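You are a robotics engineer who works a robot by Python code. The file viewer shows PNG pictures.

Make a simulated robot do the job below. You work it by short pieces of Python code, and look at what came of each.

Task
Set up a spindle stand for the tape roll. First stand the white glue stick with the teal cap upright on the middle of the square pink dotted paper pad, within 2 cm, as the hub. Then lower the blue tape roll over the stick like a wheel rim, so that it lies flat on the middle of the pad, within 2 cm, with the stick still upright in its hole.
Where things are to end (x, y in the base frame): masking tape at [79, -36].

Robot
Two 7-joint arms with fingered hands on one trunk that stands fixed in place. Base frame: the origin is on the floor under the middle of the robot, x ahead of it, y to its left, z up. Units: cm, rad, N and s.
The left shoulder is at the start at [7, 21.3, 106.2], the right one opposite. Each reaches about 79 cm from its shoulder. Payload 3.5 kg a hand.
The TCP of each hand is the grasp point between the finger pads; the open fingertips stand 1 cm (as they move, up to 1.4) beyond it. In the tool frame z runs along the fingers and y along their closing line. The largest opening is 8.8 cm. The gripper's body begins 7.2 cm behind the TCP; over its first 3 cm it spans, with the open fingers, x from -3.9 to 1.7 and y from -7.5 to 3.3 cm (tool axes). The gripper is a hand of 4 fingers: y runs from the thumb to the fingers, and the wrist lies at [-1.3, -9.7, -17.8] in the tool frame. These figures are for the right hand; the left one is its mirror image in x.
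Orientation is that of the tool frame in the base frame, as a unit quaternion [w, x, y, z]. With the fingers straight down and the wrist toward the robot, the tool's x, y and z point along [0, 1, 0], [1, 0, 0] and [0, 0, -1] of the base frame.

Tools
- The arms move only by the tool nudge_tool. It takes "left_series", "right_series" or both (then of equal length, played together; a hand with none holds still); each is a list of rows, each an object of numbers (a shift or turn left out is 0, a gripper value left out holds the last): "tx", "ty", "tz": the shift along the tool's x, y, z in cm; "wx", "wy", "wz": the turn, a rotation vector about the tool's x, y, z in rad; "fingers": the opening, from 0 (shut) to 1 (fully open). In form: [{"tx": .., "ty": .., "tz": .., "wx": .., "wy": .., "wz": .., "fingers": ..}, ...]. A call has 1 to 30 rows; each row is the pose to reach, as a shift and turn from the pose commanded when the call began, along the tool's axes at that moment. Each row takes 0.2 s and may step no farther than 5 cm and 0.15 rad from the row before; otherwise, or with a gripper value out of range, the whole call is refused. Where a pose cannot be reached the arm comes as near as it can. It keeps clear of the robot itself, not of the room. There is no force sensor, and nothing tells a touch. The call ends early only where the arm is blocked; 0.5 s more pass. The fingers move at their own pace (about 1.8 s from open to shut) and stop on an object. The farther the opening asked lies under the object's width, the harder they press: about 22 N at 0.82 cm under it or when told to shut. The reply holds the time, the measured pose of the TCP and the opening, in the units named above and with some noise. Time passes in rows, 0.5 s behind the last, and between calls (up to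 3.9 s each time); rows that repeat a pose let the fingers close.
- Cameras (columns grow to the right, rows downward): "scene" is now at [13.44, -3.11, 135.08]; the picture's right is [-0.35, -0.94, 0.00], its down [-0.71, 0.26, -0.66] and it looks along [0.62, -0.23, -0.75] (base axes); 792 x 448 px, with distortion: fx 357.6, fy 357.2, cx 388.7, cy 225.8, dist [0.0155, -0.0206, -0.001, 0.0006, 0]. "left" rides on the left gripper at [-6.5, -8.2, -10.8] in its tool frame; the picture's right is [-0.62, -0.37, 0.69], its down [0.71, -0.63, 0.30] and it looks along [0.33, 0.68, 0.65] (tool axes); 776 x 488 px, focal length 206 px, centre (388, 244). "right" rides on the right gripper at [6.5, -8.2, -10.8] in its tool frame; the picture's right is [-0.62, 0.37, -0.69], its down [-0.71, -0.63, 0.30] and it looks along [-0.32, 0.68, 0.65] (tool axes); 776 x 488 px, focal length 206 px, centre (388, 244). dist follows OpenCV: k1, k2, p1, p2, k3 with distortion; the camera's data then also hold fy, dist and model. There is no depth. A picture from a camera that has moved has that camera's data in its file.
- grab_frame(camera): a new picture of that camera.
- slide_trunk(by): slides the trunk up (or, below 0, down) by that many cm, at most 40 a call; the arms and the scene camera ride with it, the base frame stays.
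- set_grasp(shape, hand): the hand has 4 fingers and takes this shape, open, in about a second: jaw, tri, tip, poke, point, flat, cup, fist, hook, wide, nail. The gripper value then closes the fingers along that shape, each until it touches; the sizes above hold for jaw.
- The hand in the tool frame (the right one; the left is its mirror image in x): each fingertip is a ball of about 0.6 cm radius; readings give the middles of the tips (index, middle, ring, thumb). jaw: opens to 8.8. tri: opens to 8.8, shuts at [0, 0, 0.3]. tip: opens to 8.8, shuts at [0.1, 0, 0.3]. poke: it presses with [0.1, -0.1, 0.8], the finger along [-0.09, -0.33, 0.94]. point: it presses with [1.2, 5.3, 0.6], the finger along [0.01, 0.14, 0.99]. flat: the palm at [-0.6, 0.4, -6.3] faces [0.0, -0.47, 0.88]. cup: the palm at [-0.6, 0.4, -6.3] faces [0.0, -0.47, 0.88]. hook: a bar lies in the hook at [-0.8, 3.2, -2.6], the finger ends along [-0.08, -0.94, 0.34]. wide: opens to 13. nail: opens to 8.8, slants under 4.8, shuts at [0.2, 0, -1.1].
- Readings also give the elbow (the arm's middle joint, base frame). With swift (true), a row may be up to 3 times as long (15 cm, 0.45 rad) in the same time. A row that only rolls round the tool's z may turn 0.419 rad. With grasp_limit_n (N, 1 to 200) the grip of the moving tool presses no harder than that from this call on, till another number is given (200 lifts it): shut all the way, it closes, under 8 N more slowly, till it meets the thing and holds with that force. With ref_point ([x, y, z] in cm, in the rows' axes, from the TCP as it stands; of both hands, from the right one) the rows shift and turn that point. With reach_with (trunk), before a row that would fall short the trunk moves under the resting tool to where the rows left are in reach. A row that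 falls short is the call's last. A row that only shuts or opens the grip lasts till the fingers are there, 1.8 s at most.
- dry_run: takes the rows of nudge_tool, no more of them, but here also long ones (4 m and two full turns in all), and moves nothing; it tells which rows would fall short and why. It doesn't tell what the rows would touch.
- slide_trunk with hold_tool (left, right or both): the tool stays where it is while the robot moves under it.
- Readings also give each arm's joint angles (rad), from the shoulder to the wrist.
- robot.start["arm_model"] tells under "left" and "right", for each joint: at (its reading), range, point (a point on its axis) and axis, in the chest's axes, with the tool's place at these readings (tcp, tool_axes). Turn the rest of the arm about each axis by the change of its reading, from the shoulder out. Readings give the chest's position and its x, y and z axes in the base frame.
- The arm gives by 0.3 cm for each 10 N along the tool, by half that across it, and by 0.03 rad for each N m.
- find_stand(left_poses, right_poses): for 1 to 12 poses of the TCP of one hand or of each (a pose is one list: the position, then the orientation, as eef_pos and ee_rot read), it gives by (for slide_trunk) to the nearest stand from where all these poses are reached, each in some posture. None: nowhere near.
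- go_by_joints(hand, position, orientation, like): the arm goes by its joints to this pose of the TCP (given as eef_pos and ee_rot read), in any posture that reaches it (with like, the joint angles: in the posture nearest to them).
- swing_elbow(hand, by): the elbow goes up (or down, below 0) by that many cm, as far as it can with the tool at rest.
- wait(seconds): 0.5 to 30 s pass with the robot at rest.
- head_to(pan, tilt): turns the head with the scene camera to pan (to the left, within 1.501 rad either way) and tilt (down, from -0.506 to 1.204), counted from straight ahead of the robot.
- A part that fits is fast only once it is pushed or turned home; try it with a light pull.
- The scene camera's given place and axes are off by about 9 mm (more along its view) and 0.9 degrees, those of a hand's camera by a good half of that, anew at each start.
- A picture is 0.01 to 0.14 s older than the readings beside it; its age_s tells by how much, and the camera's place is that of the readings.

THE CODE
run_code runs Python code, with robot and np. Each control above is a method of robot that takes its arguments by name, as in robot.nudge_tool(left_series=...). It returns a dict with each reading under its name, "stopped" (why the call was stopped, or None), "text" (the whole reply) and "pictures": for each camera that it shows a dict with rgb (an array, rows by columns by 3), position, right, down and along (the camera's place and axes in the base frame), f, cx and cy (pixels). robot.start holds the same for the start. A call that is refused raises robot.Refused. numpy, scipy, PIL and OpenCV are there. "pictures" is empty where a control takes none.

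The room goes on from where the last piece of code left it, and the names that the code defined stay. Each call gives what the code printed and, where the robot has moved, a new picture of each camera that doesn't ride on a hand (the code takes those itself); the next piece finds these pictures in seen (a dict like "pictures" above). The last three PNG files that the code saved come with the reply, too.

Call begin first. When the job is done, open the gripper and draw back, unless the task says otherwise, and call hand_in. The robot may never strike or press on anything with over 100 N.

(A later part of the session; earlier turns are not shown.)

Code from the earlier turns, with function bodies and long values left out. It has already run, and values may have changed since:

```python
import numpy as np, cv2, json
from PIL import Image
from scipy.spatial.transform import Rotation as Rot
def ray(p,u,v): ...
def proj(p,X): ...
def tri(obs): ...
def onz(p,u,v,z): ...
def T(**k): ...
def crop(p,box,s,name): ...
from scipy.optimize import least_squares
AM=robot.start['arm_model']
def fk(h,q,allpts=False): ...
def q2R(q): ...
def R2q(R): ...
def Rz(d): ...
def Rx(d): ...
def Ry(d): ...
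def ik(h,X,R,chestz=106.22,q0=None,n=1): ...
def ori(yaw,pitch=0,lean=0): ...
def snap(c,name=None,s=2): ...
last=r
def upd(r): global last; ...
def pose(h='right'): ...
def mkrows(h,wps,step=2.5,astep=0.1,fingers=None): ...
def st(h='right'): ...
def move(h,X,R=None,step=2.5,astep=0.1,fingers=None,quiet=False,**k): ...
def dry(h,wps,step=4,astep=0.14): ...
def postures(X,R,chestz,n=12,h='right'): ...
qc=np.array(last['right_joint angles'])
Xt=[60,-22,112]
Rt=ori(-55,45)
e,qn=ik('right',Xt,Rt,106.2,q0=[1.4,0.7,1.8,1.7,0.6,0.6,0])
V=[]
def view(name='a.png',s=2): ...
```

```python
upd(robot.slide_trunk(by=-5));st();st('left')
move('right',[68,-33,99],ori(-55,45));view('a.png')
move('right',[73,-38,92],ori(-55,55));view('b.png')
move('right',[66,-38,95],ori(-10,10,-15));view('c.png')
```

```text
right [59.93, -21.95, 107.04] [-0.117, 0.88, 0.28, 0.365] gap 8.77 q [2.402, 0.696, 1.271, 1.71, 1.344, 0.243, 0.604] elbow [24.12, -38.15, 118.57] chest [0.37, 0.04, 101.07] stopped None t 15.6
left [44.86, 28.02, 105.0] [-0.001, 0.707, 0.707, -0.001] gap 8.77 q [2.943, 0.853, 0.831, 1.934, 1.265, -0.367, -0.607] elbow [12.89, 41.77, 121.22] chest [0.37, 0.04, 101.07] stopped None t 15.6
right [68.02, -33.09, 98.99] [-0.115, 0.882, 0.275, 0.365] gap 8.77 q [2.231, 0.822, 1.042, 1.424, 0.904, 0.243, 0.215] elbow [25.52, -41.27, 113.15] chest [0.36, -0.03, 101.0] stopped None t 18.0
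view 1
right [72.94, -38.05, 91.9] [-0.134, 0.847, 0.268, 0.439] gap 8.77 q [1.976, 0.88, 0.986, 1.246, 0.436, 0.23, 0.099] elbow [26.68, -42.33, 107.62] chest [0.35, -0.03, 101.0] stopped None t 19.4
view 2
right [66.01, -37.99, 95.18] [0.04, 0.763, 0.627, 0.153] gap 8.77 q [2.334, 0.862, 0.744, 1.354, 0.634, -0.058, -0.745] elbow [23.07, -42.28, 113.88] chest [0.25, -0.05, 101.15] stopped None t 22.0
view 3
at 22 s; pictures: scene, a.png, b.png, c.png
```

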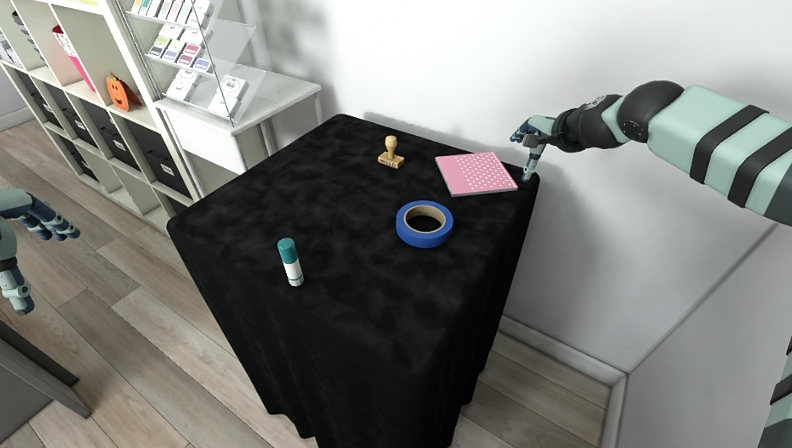

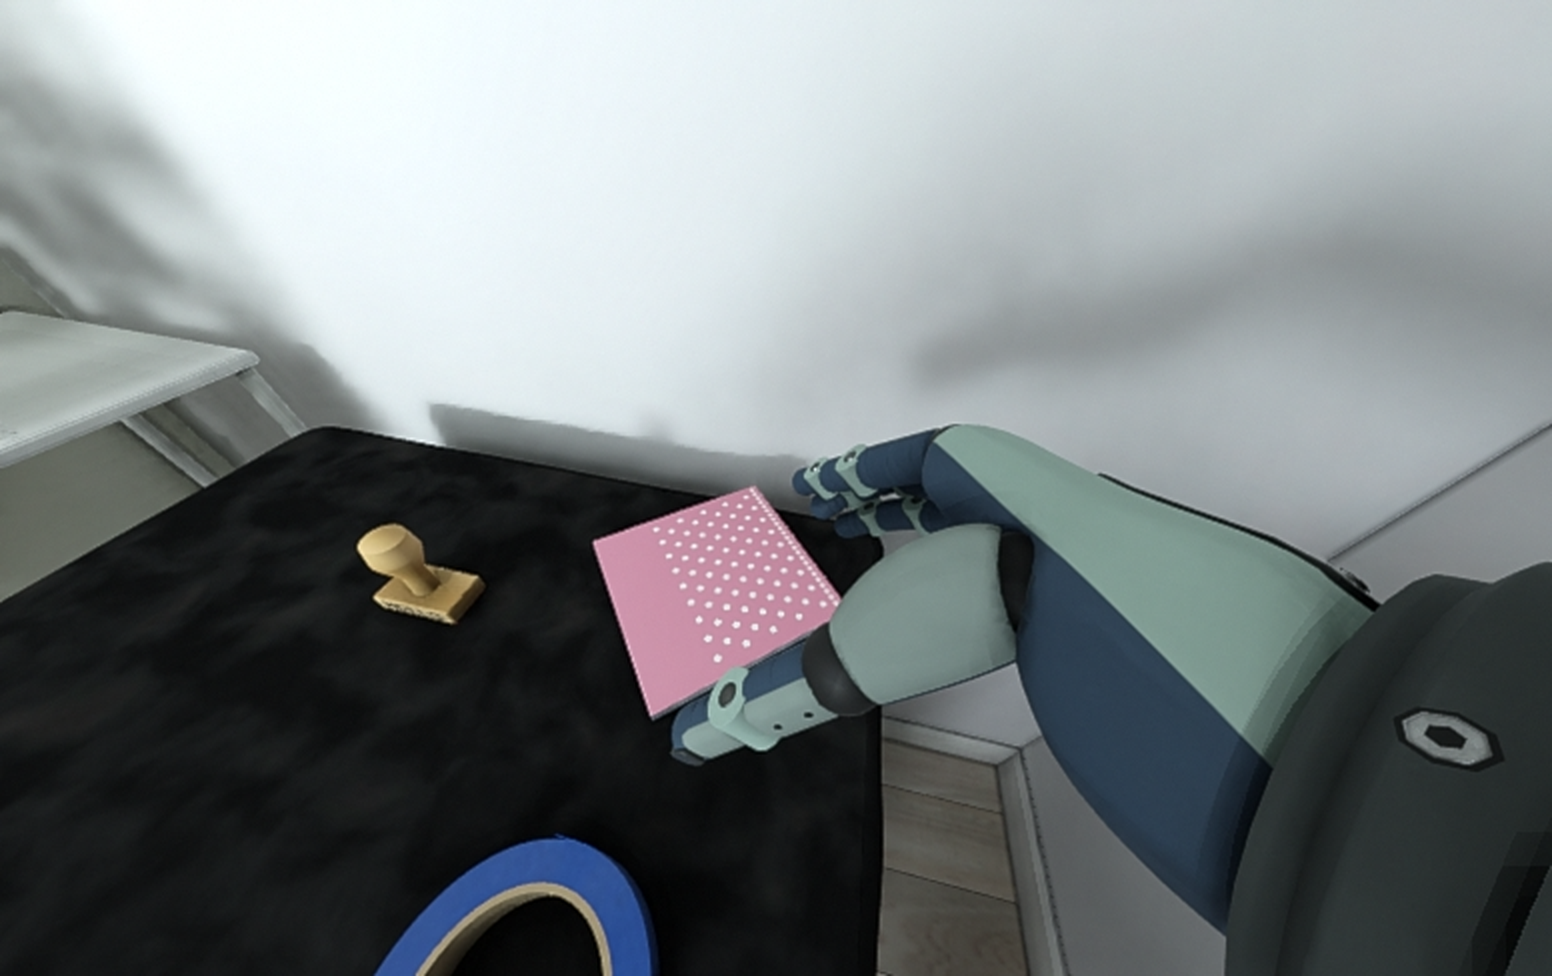

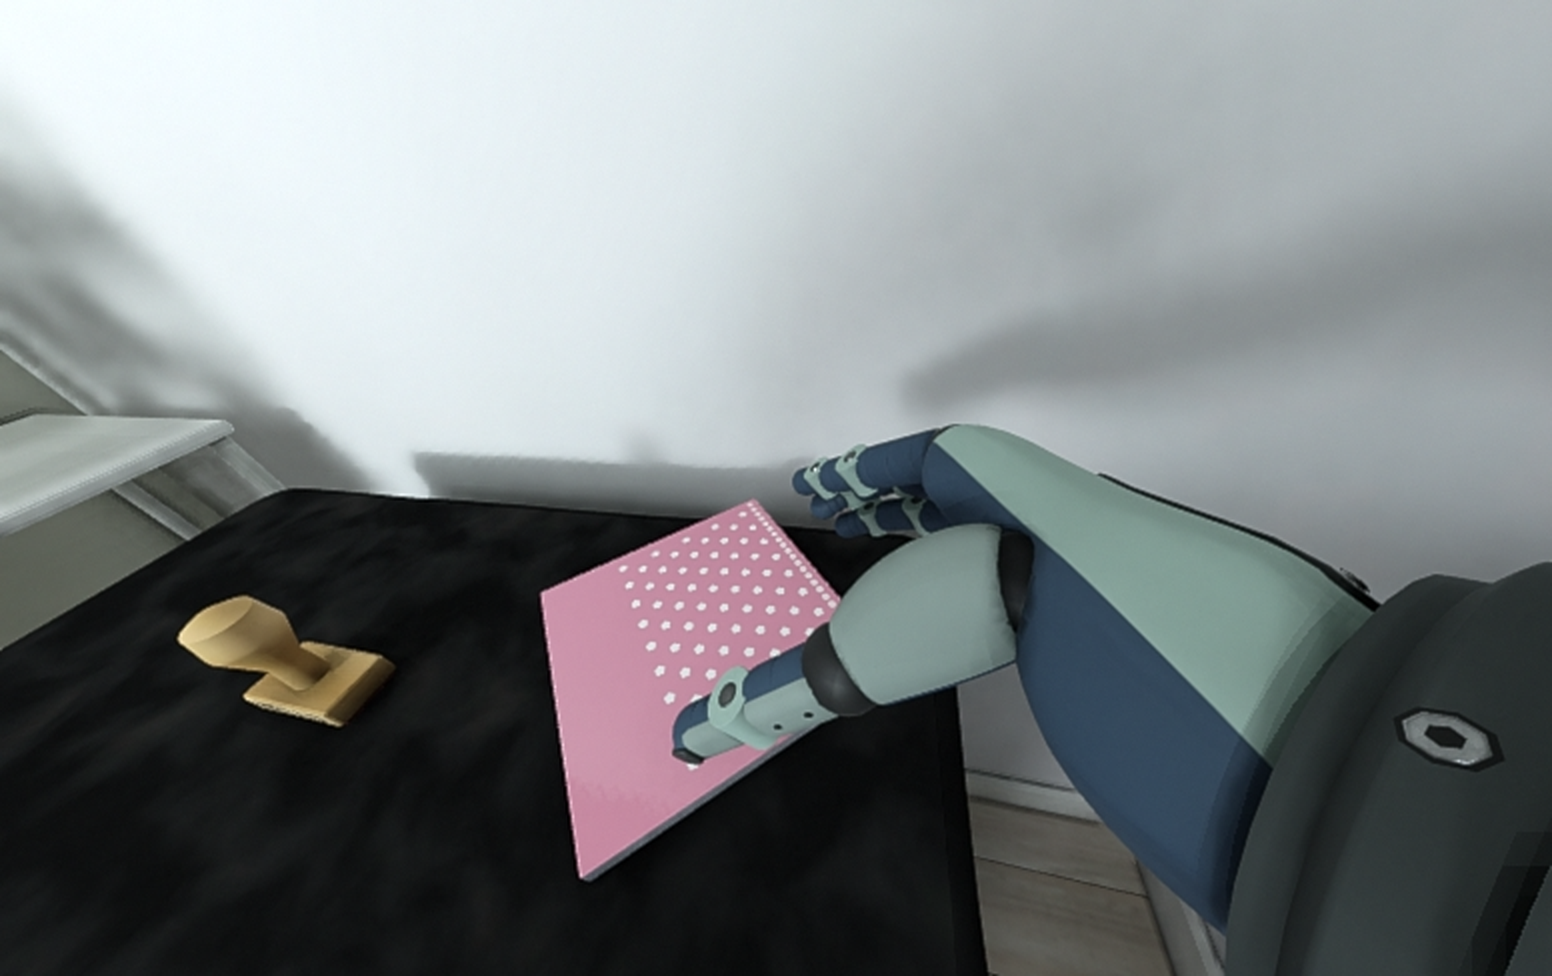

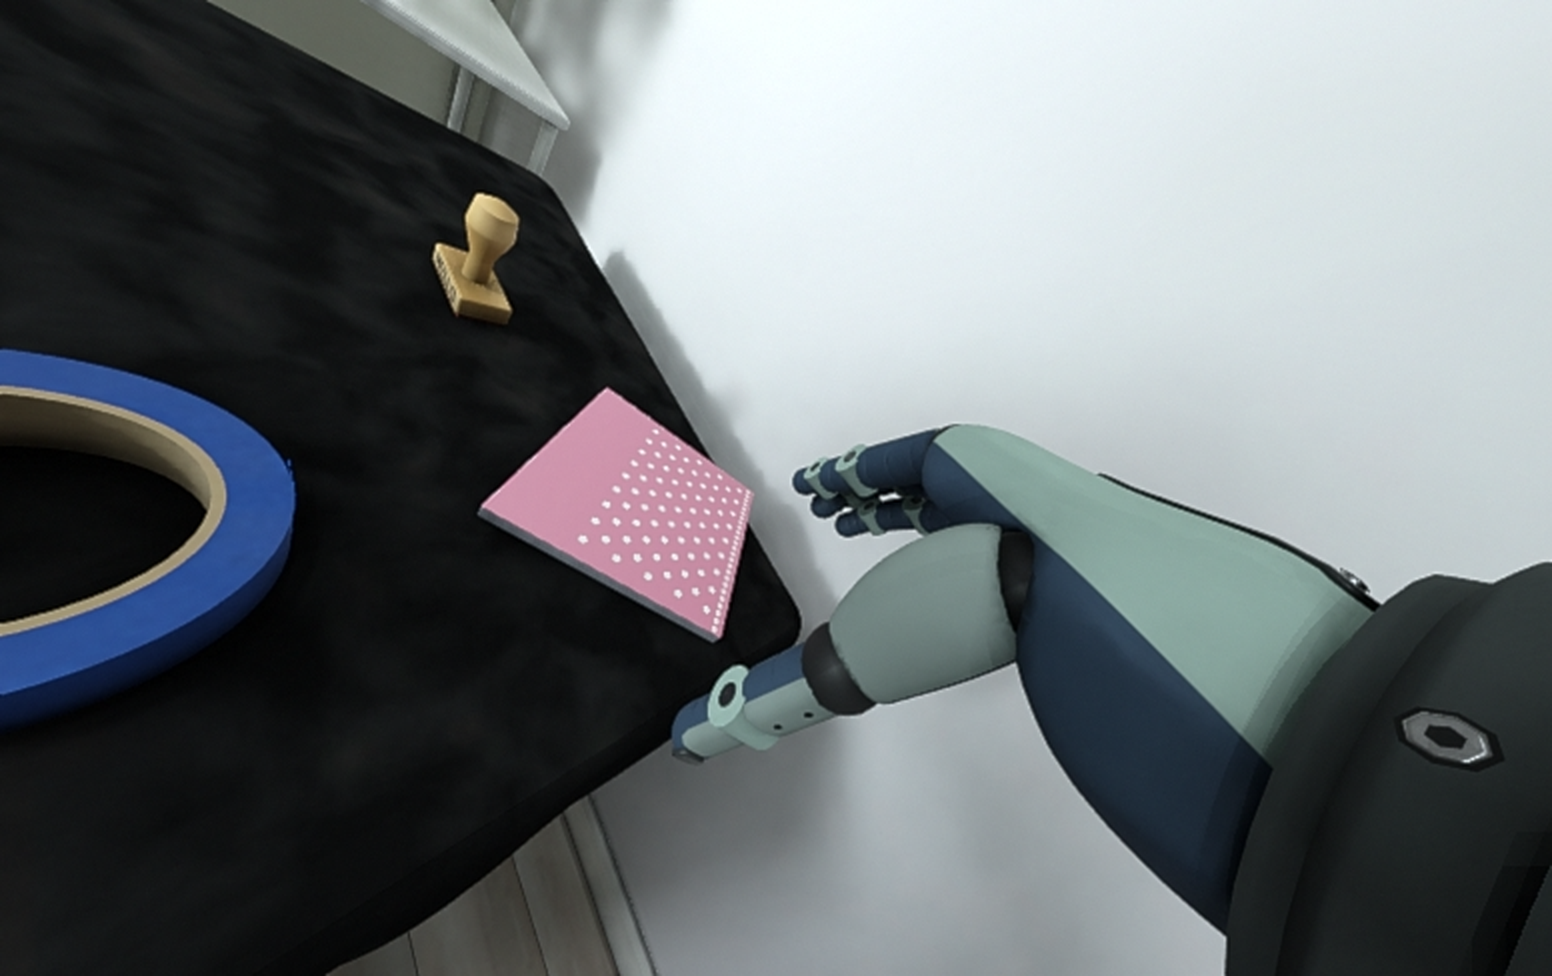

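```python
move('right',[58,-24,95],ori(-10,0,-15));view('a.png')
move('right',[65,-17,97],ori(-70,20,-10));view('b.png')
move('right',[58,-21,93],ori(-45,45,0));view('c.png')
```

```text
right [58.23, -23.98, 94.89] [0.104, 0.761, 0.635, 0.083] gap 8.77 q [2.475, 0.661, 0.829, 1.888, 0.991, 0.271, -0.284] elbow [23.48, -37.72, 119.48] chest [0.25, -0.02, 101.15] stopped None t 24.0
view 4
right [64.82, -17.14, 96.86] [0.053, 0.969, 0.157, 0.183] gap 8.77 q [2.278, -0.195, 0.525, 1.033, 1.3, -0.361, 0.742] elbow [30.34, -13.78, 118.06] chest [0.26, 0.18, 101.17] stopped None t 27.2
view 5
right [57.98, -20.87, 93.13] [-0.147, 0.853, 0.356, 0.353] gap 8.77 q [2.559, 0.675, 0.574, 2.07, 0.665, 0.408, 0.67] elbow [22.19, -38.31, 119.99] chest [0.23, 0.13, 101.16] stopped None t 29.2
view 6
at 29 s; pictures: scene, a.png, b.png, c.png
```

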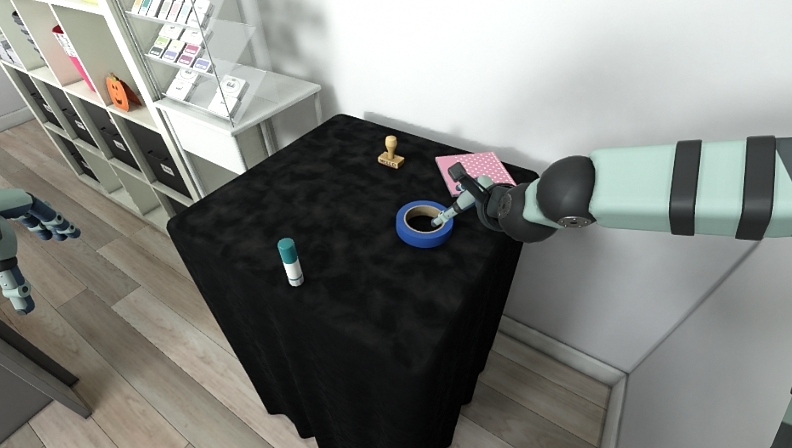

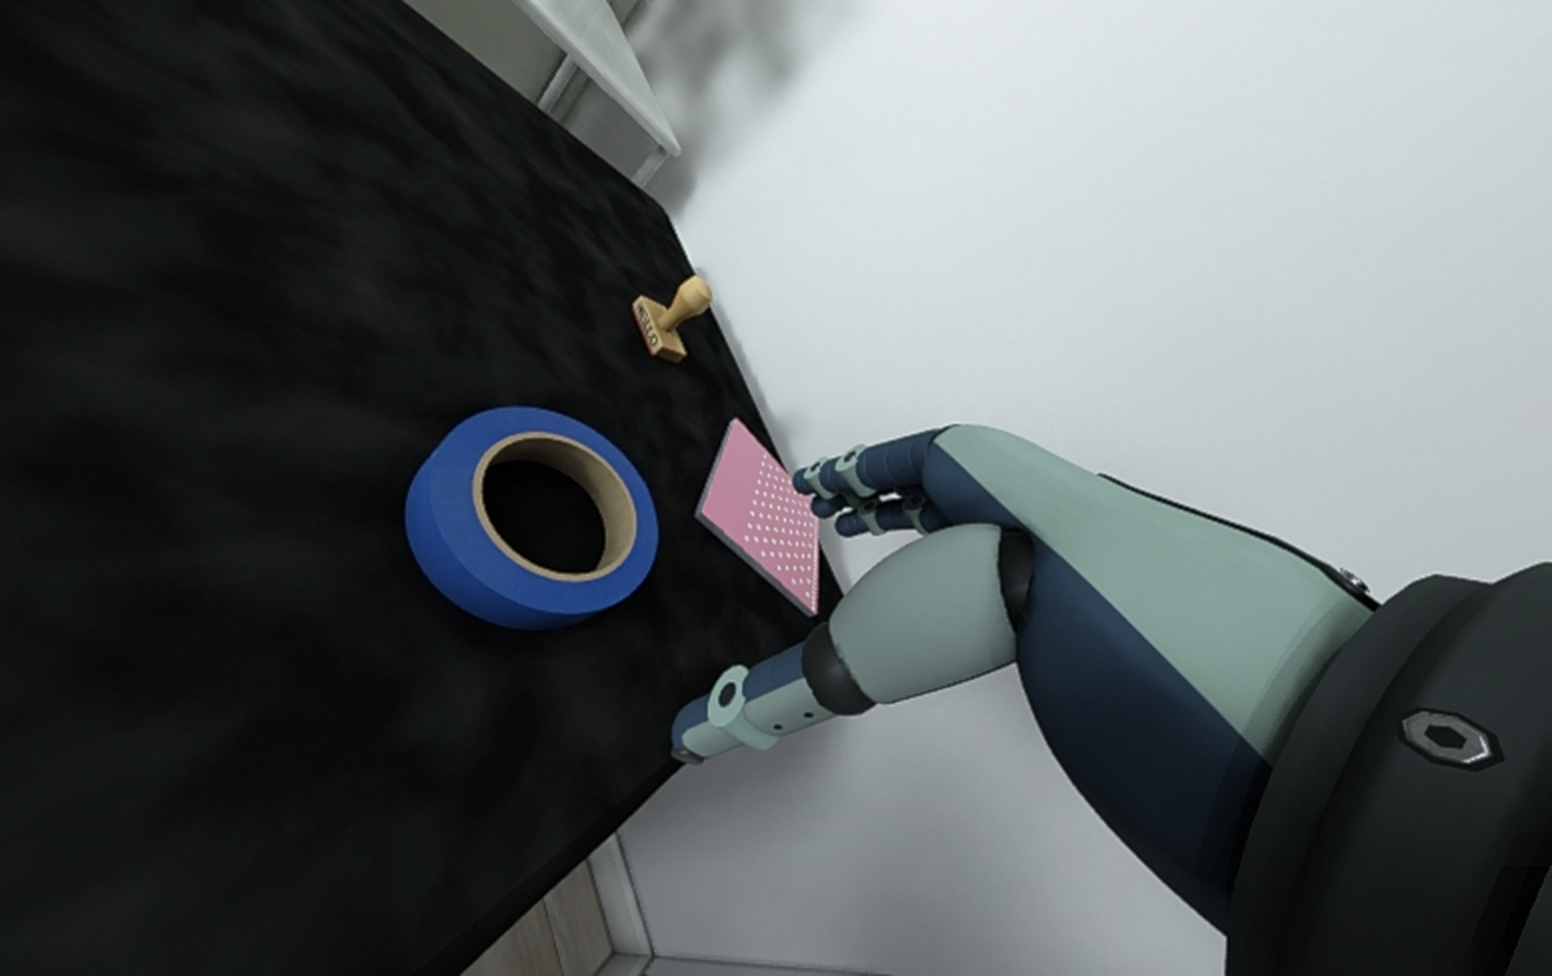

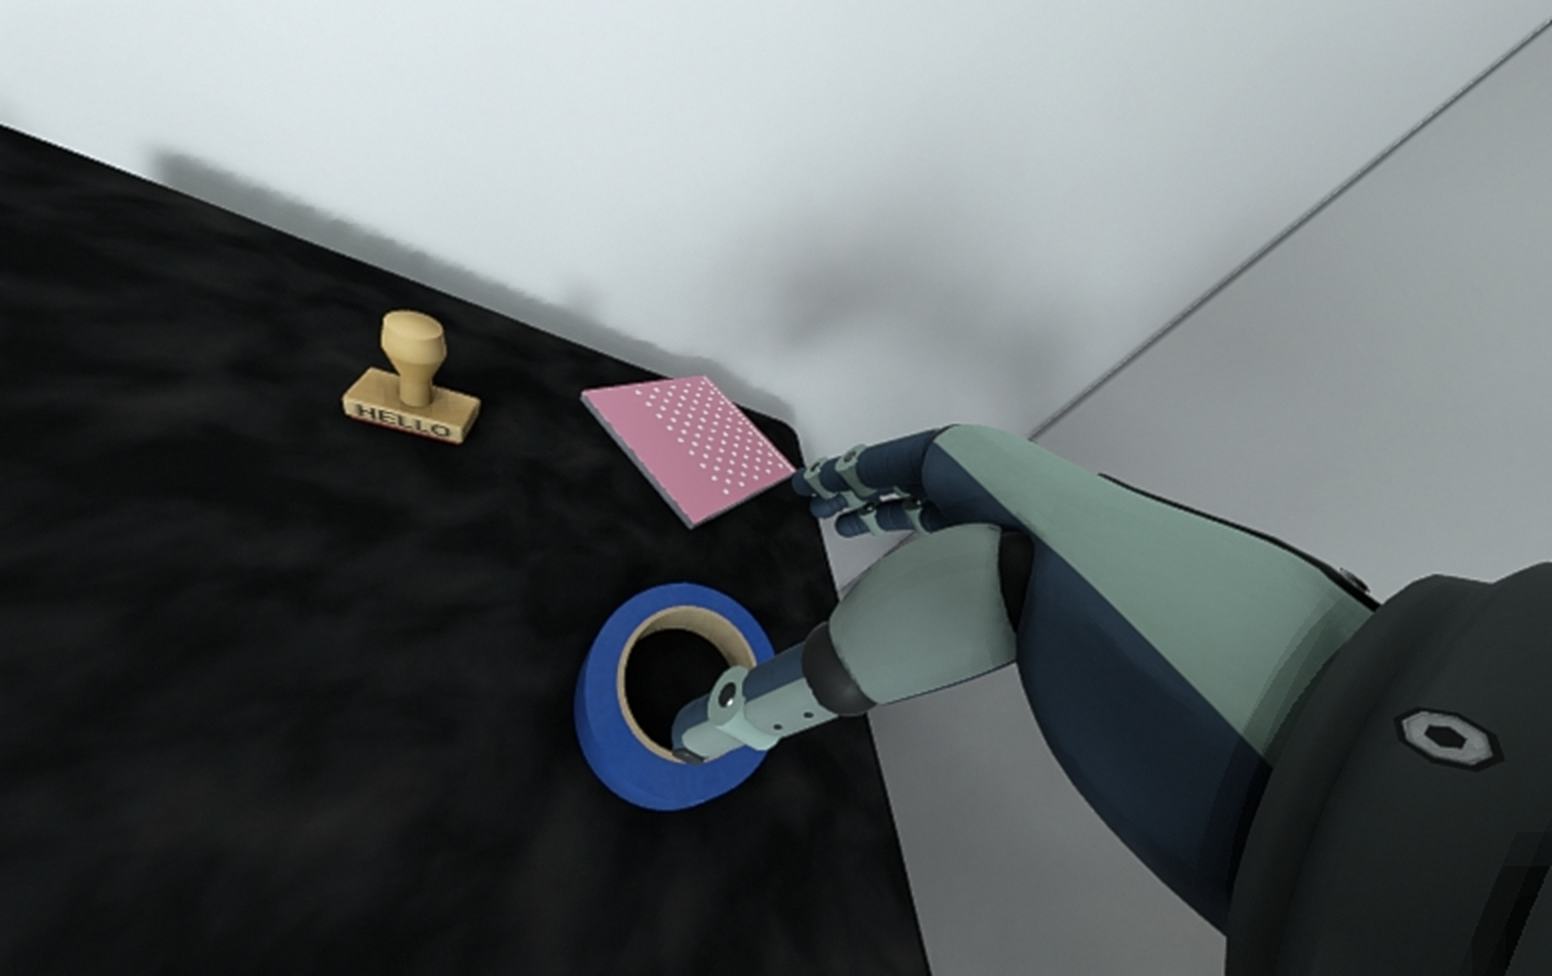

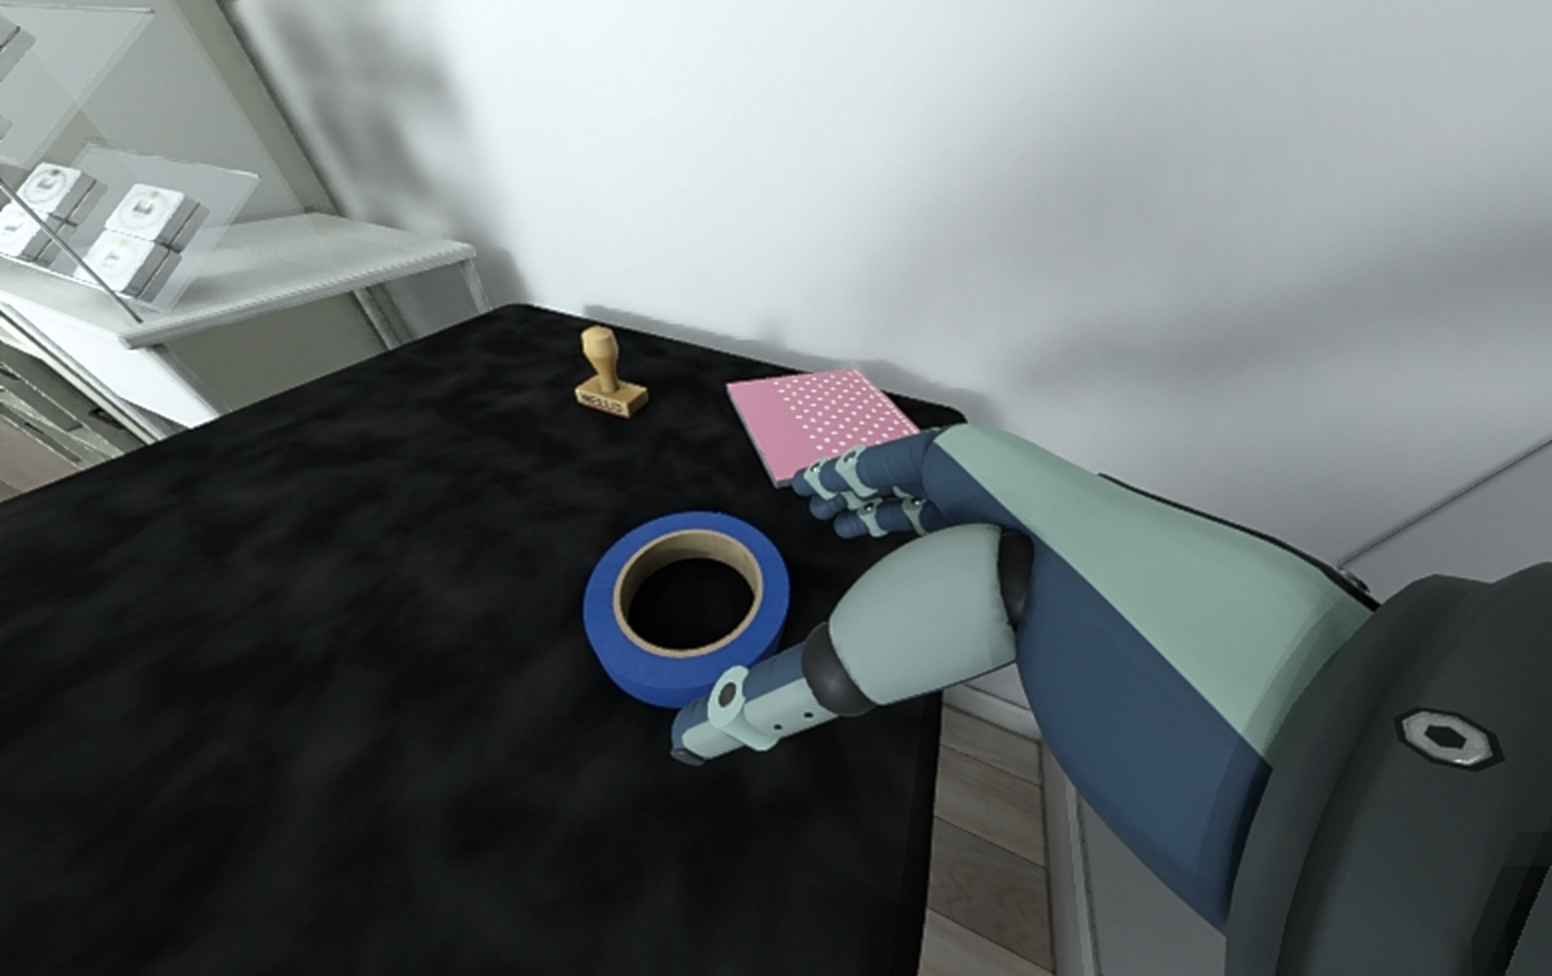

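```python
OBS={0:dict(A=(691,528),C=(858,572),D=(744,625),dD=(779,596),S=(431,394)),
1:dict(A=(593,541),B=(754,485),D=(652,716),dD=(717,659),S=(258,355)),
2:dict(A=(541,594),B=(754,499),D=(583,876),S=(232,425)),
3:dict(A=(607,387),B=(753,491),C=(720,637),D=(482,505),dD=(583,539),S=(569,124)),
4:dict(A=(736,418),C=(817,613),D=(699,511),dD=(746,538),S=(680,152)),
5:dict(A=(583,391),B=(708,375),D=(693,523),dD=(726,491)),
6:dict(A=(727,383),B=(858,368),D=(778,482),S=(474,249))}
def corr(p,c):
    Rc=np.stack([p['right'],p['down'],p['along']],1)
    q=dict(p);q['position']=p['position']+Rc@c[:3];Rn=Rc@Rot.from_rotvec(c[3:6]).as_matrix()
    q['right'],q['down'],q['along']=Rn.T
    return q
def pj(p,X):
    X=np.atleast_2d(X)-p['position'];z=X@p['along']
    return np.stack([p['cx']+p['f']*(X@p['right'])/z,p['cy']+p['f']*(X@p['down'])/z],1)
def backz(p,uv,z):
    uv=np.atleast_2d(uv);d=np.outer((uv[:,0]-p['cx'])/p['f'],p['right'])+np.outer((uv[:,1]-p['cy'])/p['f'],p['down'])+p['along']
    return p['position']+d*((z-p['position'][2])/d[:,2])[:,None]
# boundary between blue top and tan core (subpixel)
def core_pts(p):
    im=cv2.resize(p['rgb'].astype(np.float32),None,fx=4,fy=4,interpolation=cv2.INTER_CUBIC)
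    R_,G_,B_=im[...,0],im[...,1],im[...,2]
    blue=(B_-R_>45)&(B_>1.45*G_)&(B_>75); tan=(R_-B_>12)&(R_>70)&(G_>B_)
    d=(B_-R_)
    m=(d>25).astype(np.uint8)
    k=np.ones((11,11),np.uint8)
    near=cv2.dilate(blue.astype(np.uint8),k)&cv2.dilate(tan.astype(np.uint8),k)
    e=(m-cv2.erode(m,np.ones((3,3),np.uint8)))&near
    v,u=np.nonzero(e);return np.stack([(u+.5)/4-.5,(v+.5)/4-.5],1)
CP={}
for i in [0,1,3,4,5,6]:
    c=core_pts(V[i]);W=backz(V[i],c,84.5);rr=np.linalg.norm(W[:,:2]-[63.7,-19],axis=1)
    c=c[(rr<6)];CP[i]=c[::max(1,len(c)//40)];print(i,len(c))
names=['A','B','C','D','dD','S']
x0=np.r_[np.zeros(6),[87,-28,82,87,-44,82,72,-44,82,72,-28,82,73,-34,82,140,0,80],[63.7,-19,84.5,3.9]]
def res(x):
    out=[]
    for i,o in OBS.items():
        p=corr(V[i],x[:6])
        for n,uv in o.items():
            j=6+3*names.index(n);out+=list((pj(p,x[j:j+3])[0]-(np.array(uv)/2-0.5))*(0.5 if n=='S' else 1))
        if i in CP:
            W=backz(p,CP[i],x[26]);dd=W[:,:2]-x[24:26];W[:,:2]=x[24:26]+dd/np.linalg.norm(dd,axis=1)[:,None]*x[27]
            out+=list(0.4*np.sign(np.linalg.norm(dd,axis=1)-x[27])*np.linalg.norm(pj(p,W)-CP[i],axis=1))
    zs=x[[8,11,14,17,20]];out+=list((zs-zs.mean())/0.1)
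    out+=list(x[:3]/0.5*.5)+list(x[3:6]/0.009*.5)
    return np.array(out)
o=least_squares(res,x0,loss='soft_l1',f_scale=0.7);x=o.x;CAL=x[:6].copy()
print('cal',CAL.round(4),'rms',np.sqrt(np.mean(o.fun**2)),np.abs(o.fun).max())
for n in names:j=6+3*names.index(n);print(n,x[j:j+3].round(2))
print('pad centre',x[6:18].reshape(4,3).mean(0),'tape',x[24:].round(2))
print('sd',np.sqrt(np.diag(np.linalg.inv(o.jac.T@o.jac))).round(3)*0.5)
```

```text
0 666
1 768
3 1409
4 1258
5 829
6 1118
cal [-5.091e-01 -1.622e-01  5.072e-01 -2.000e-04  9.900e-03 -4.500e-03] rms 0.36078103486281377 1.2320994131185898
A [ 87.13 -28.76  83.26]
B [ 86.17 -43.89  83.28]
C [ 70.98 -42.96  83.26]
D [ 72.03 -27.84  83.15]
dD [ 72.93 -32.88  83.25]
S [132.17  -4.07  85.52]
pad centre [ 79.07658751 -35.86173005  83.2359624 ] tape [ 63.97 -18.89  84.87   4.15]
sd [0.054  0.049  0.066  0.0015 0.002  0.002  0.087  0.051  0.078  0.128
 0.079  0.095  0.0975 0.0895 0.0905 0.0585 0.044  0.0835 0.068  0.0525
 0.0815 0.683  0.2615 0.2535 0.042  0.0415 0.054  0.01  ]
at 29 s; pictures: none, as the robot has not moved
```

```python
from PIL import ImageDraw
PAD=x[6:18].reshape(4,3).copy();PADC=PAD.mean(0);TAPE=x[24:27].copy()
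def circ(c,r,z,n=72):
    a=np.linspace(0,2*np.pi,n);return np.stack([c[0]+r*np.cos(a),c[1]+r*np.sin(a),np.full(n,z)],1)
def overlay(p,curves,name,box=None,s=4,pts=None,cal=None,gain=1.0):
    q=corr(p,CAL if cal is None else cal)
    rgb=p['rgb'] if gain==1 else (255*(p['rgb']/255.)**(1/gain)).astype(np.uint8)
    im=Image.fromarray(rgb);box=box or (0,0,im.width,im.height);im=im.crop(box);im=im.resize((int(im.width*s),int(im.height*s)),Image.BICUBIC)
    d=ImageDraw.Draw(im);cols=['red','yellow','lime','cyan','magenta','orange']
    f=lambda X:((proj(q,X) if 'dist' in q else pj(q,X))+.5-np.array(box[:2]))*s
    for k,c in enumerate(curves):
        for u,v in f(c): d.ellipse([u-1,v-1,u+1,v+1],fill=cols[k%6])
    if pts is not None:
        for X,r_ in pts:
            u,v=f(X)[0];rr=r_*q['f']/((X-q['position'])@q['along'])*s;d.ellipse([u-rr,v-rr,u+rr,v+rr],outline='red');d.ellipse([u-1,v-1,u+1,v+1],fill='red')
    im.save(name)
tips=np.array(robot.start['right_fingertips'])
for i,n,box in [(4,'a.png',(190,180,460,400)),(6,'b.png',(260,170,500,400))]:
    p=V[i];overlay(p,[circ(TAPE,3.8,TAPE[2]),circ(TAPE,5.7,TAPE[2]),circ(TAPE,5.7,82.3),circ(TAPE,3.8,82.3),PAD,PAD-[0,0,1]],n,box,5,[(p['X']+p['R']@t,0.6) for t in tips],gain=1.5)
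```

```text
at 29 s; pictures: a.png, b.png
```

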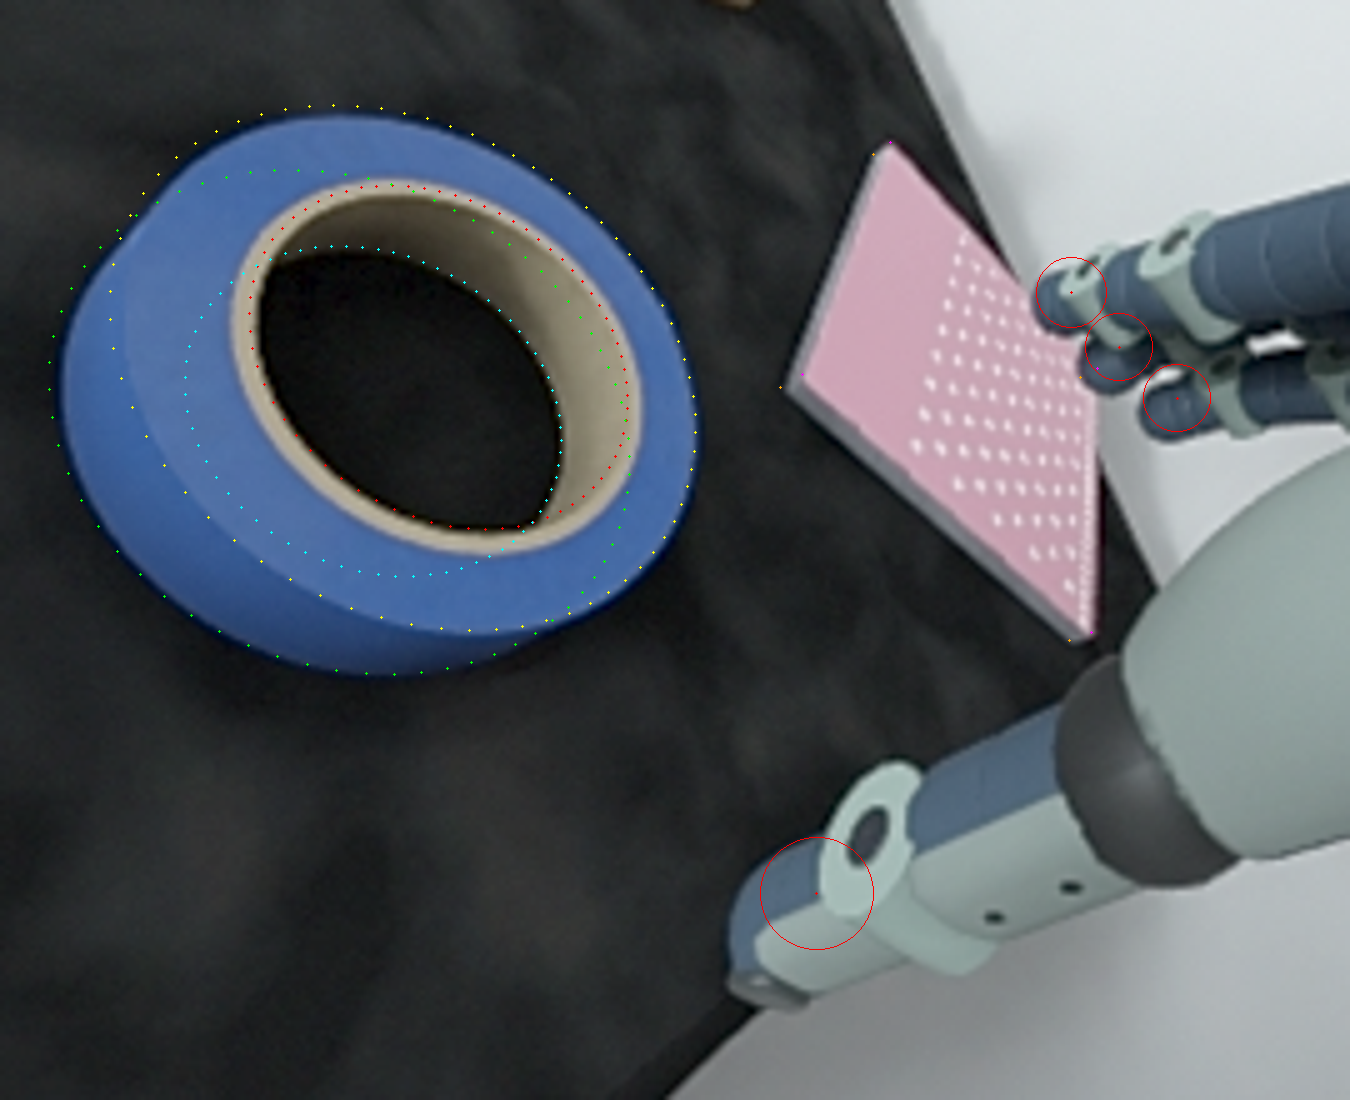

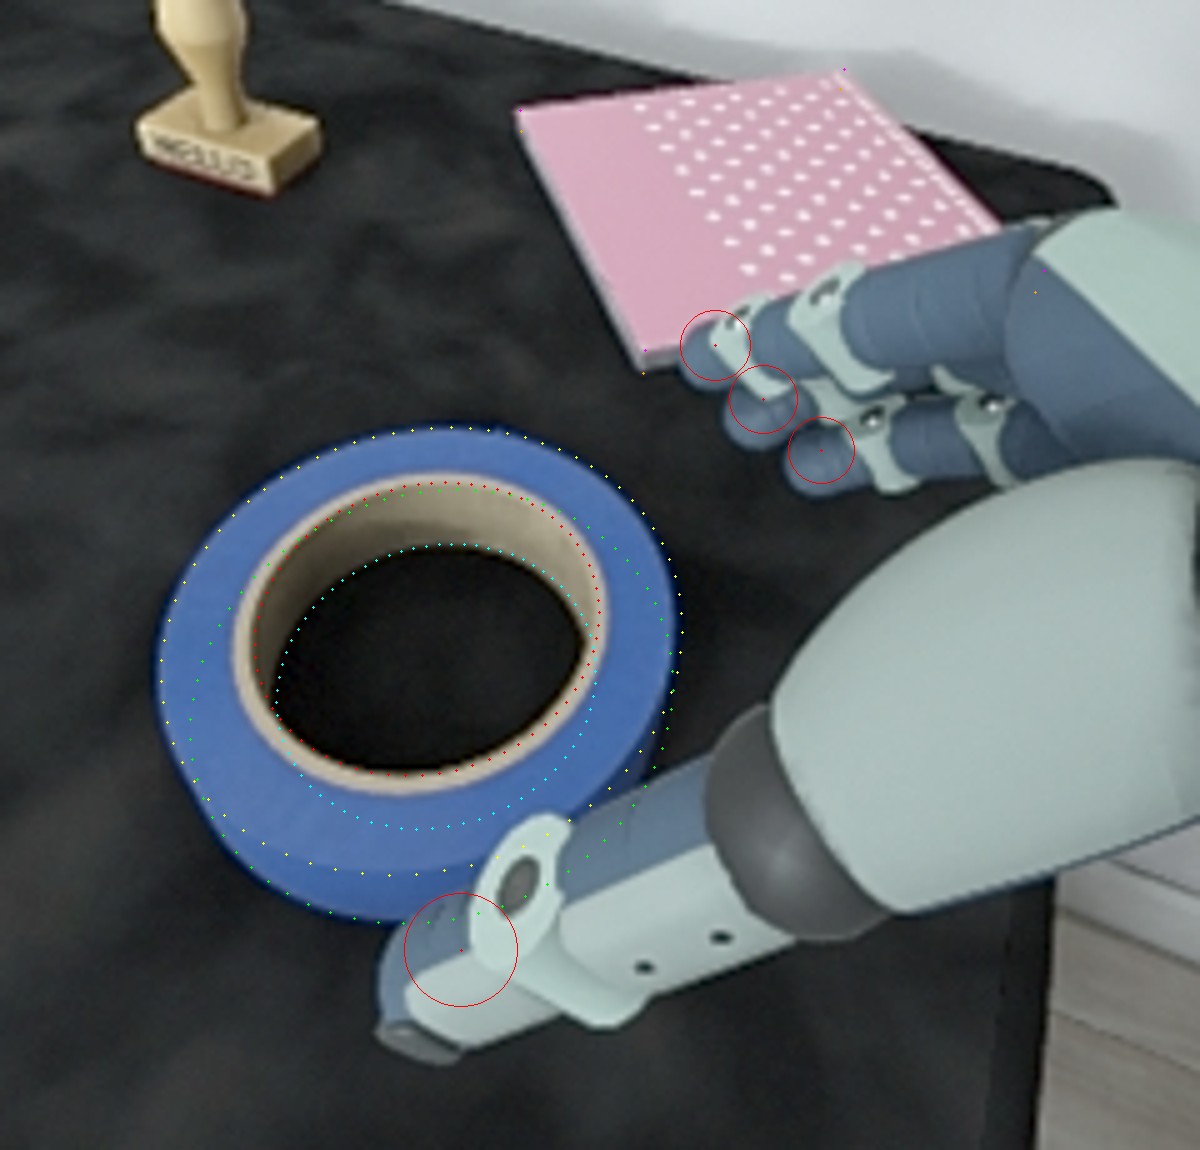

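```python
move('right',[54,-8,99],ori(-20,40));view('a.png')
move('right',[57,8,99],ori(-35,45));view('b.png')
move('right',[52,-1,93],ori(-30,62));view('c.png')
```

```text
right [53.92, -7.93, 99.05] [-0.196, 0.77, 0.537, 0.282] gap 8.77 q [2.644, 0.536, 0.75, 2.044, 0.571, 0.099, 0.504] elbow [21.29, -34.8, 123.19] chest [0.24, 0.03, 101.23] stopped None t 30.9
view 7
right [57.19, 7.88, 98.9] [-0.175, 0.82, 0.425, 0.34] gap 8.77 q [2.508, -0.082, 0.946, 1.665, 0.84, 0.105, 1.1] elbow [25.67, -16.48, 123.83] chest [0.24, 0.07, 101.23] stopped None t 32.8
view 8
right [52.0, -1.28, 92.94] [-0.259, 0.741, 0.429, 0.447] gap 8.77 q [2.407, 0.333, 0.777, 2.258, 0.527, 0.82, 1.033] elbow [27.88, -28.75, 120.96] chest [0.25, -0.0, 101.2] stopped None t 34.3
view 9
at 34 s; pictures: scene, a.png, b.png, c.png
```

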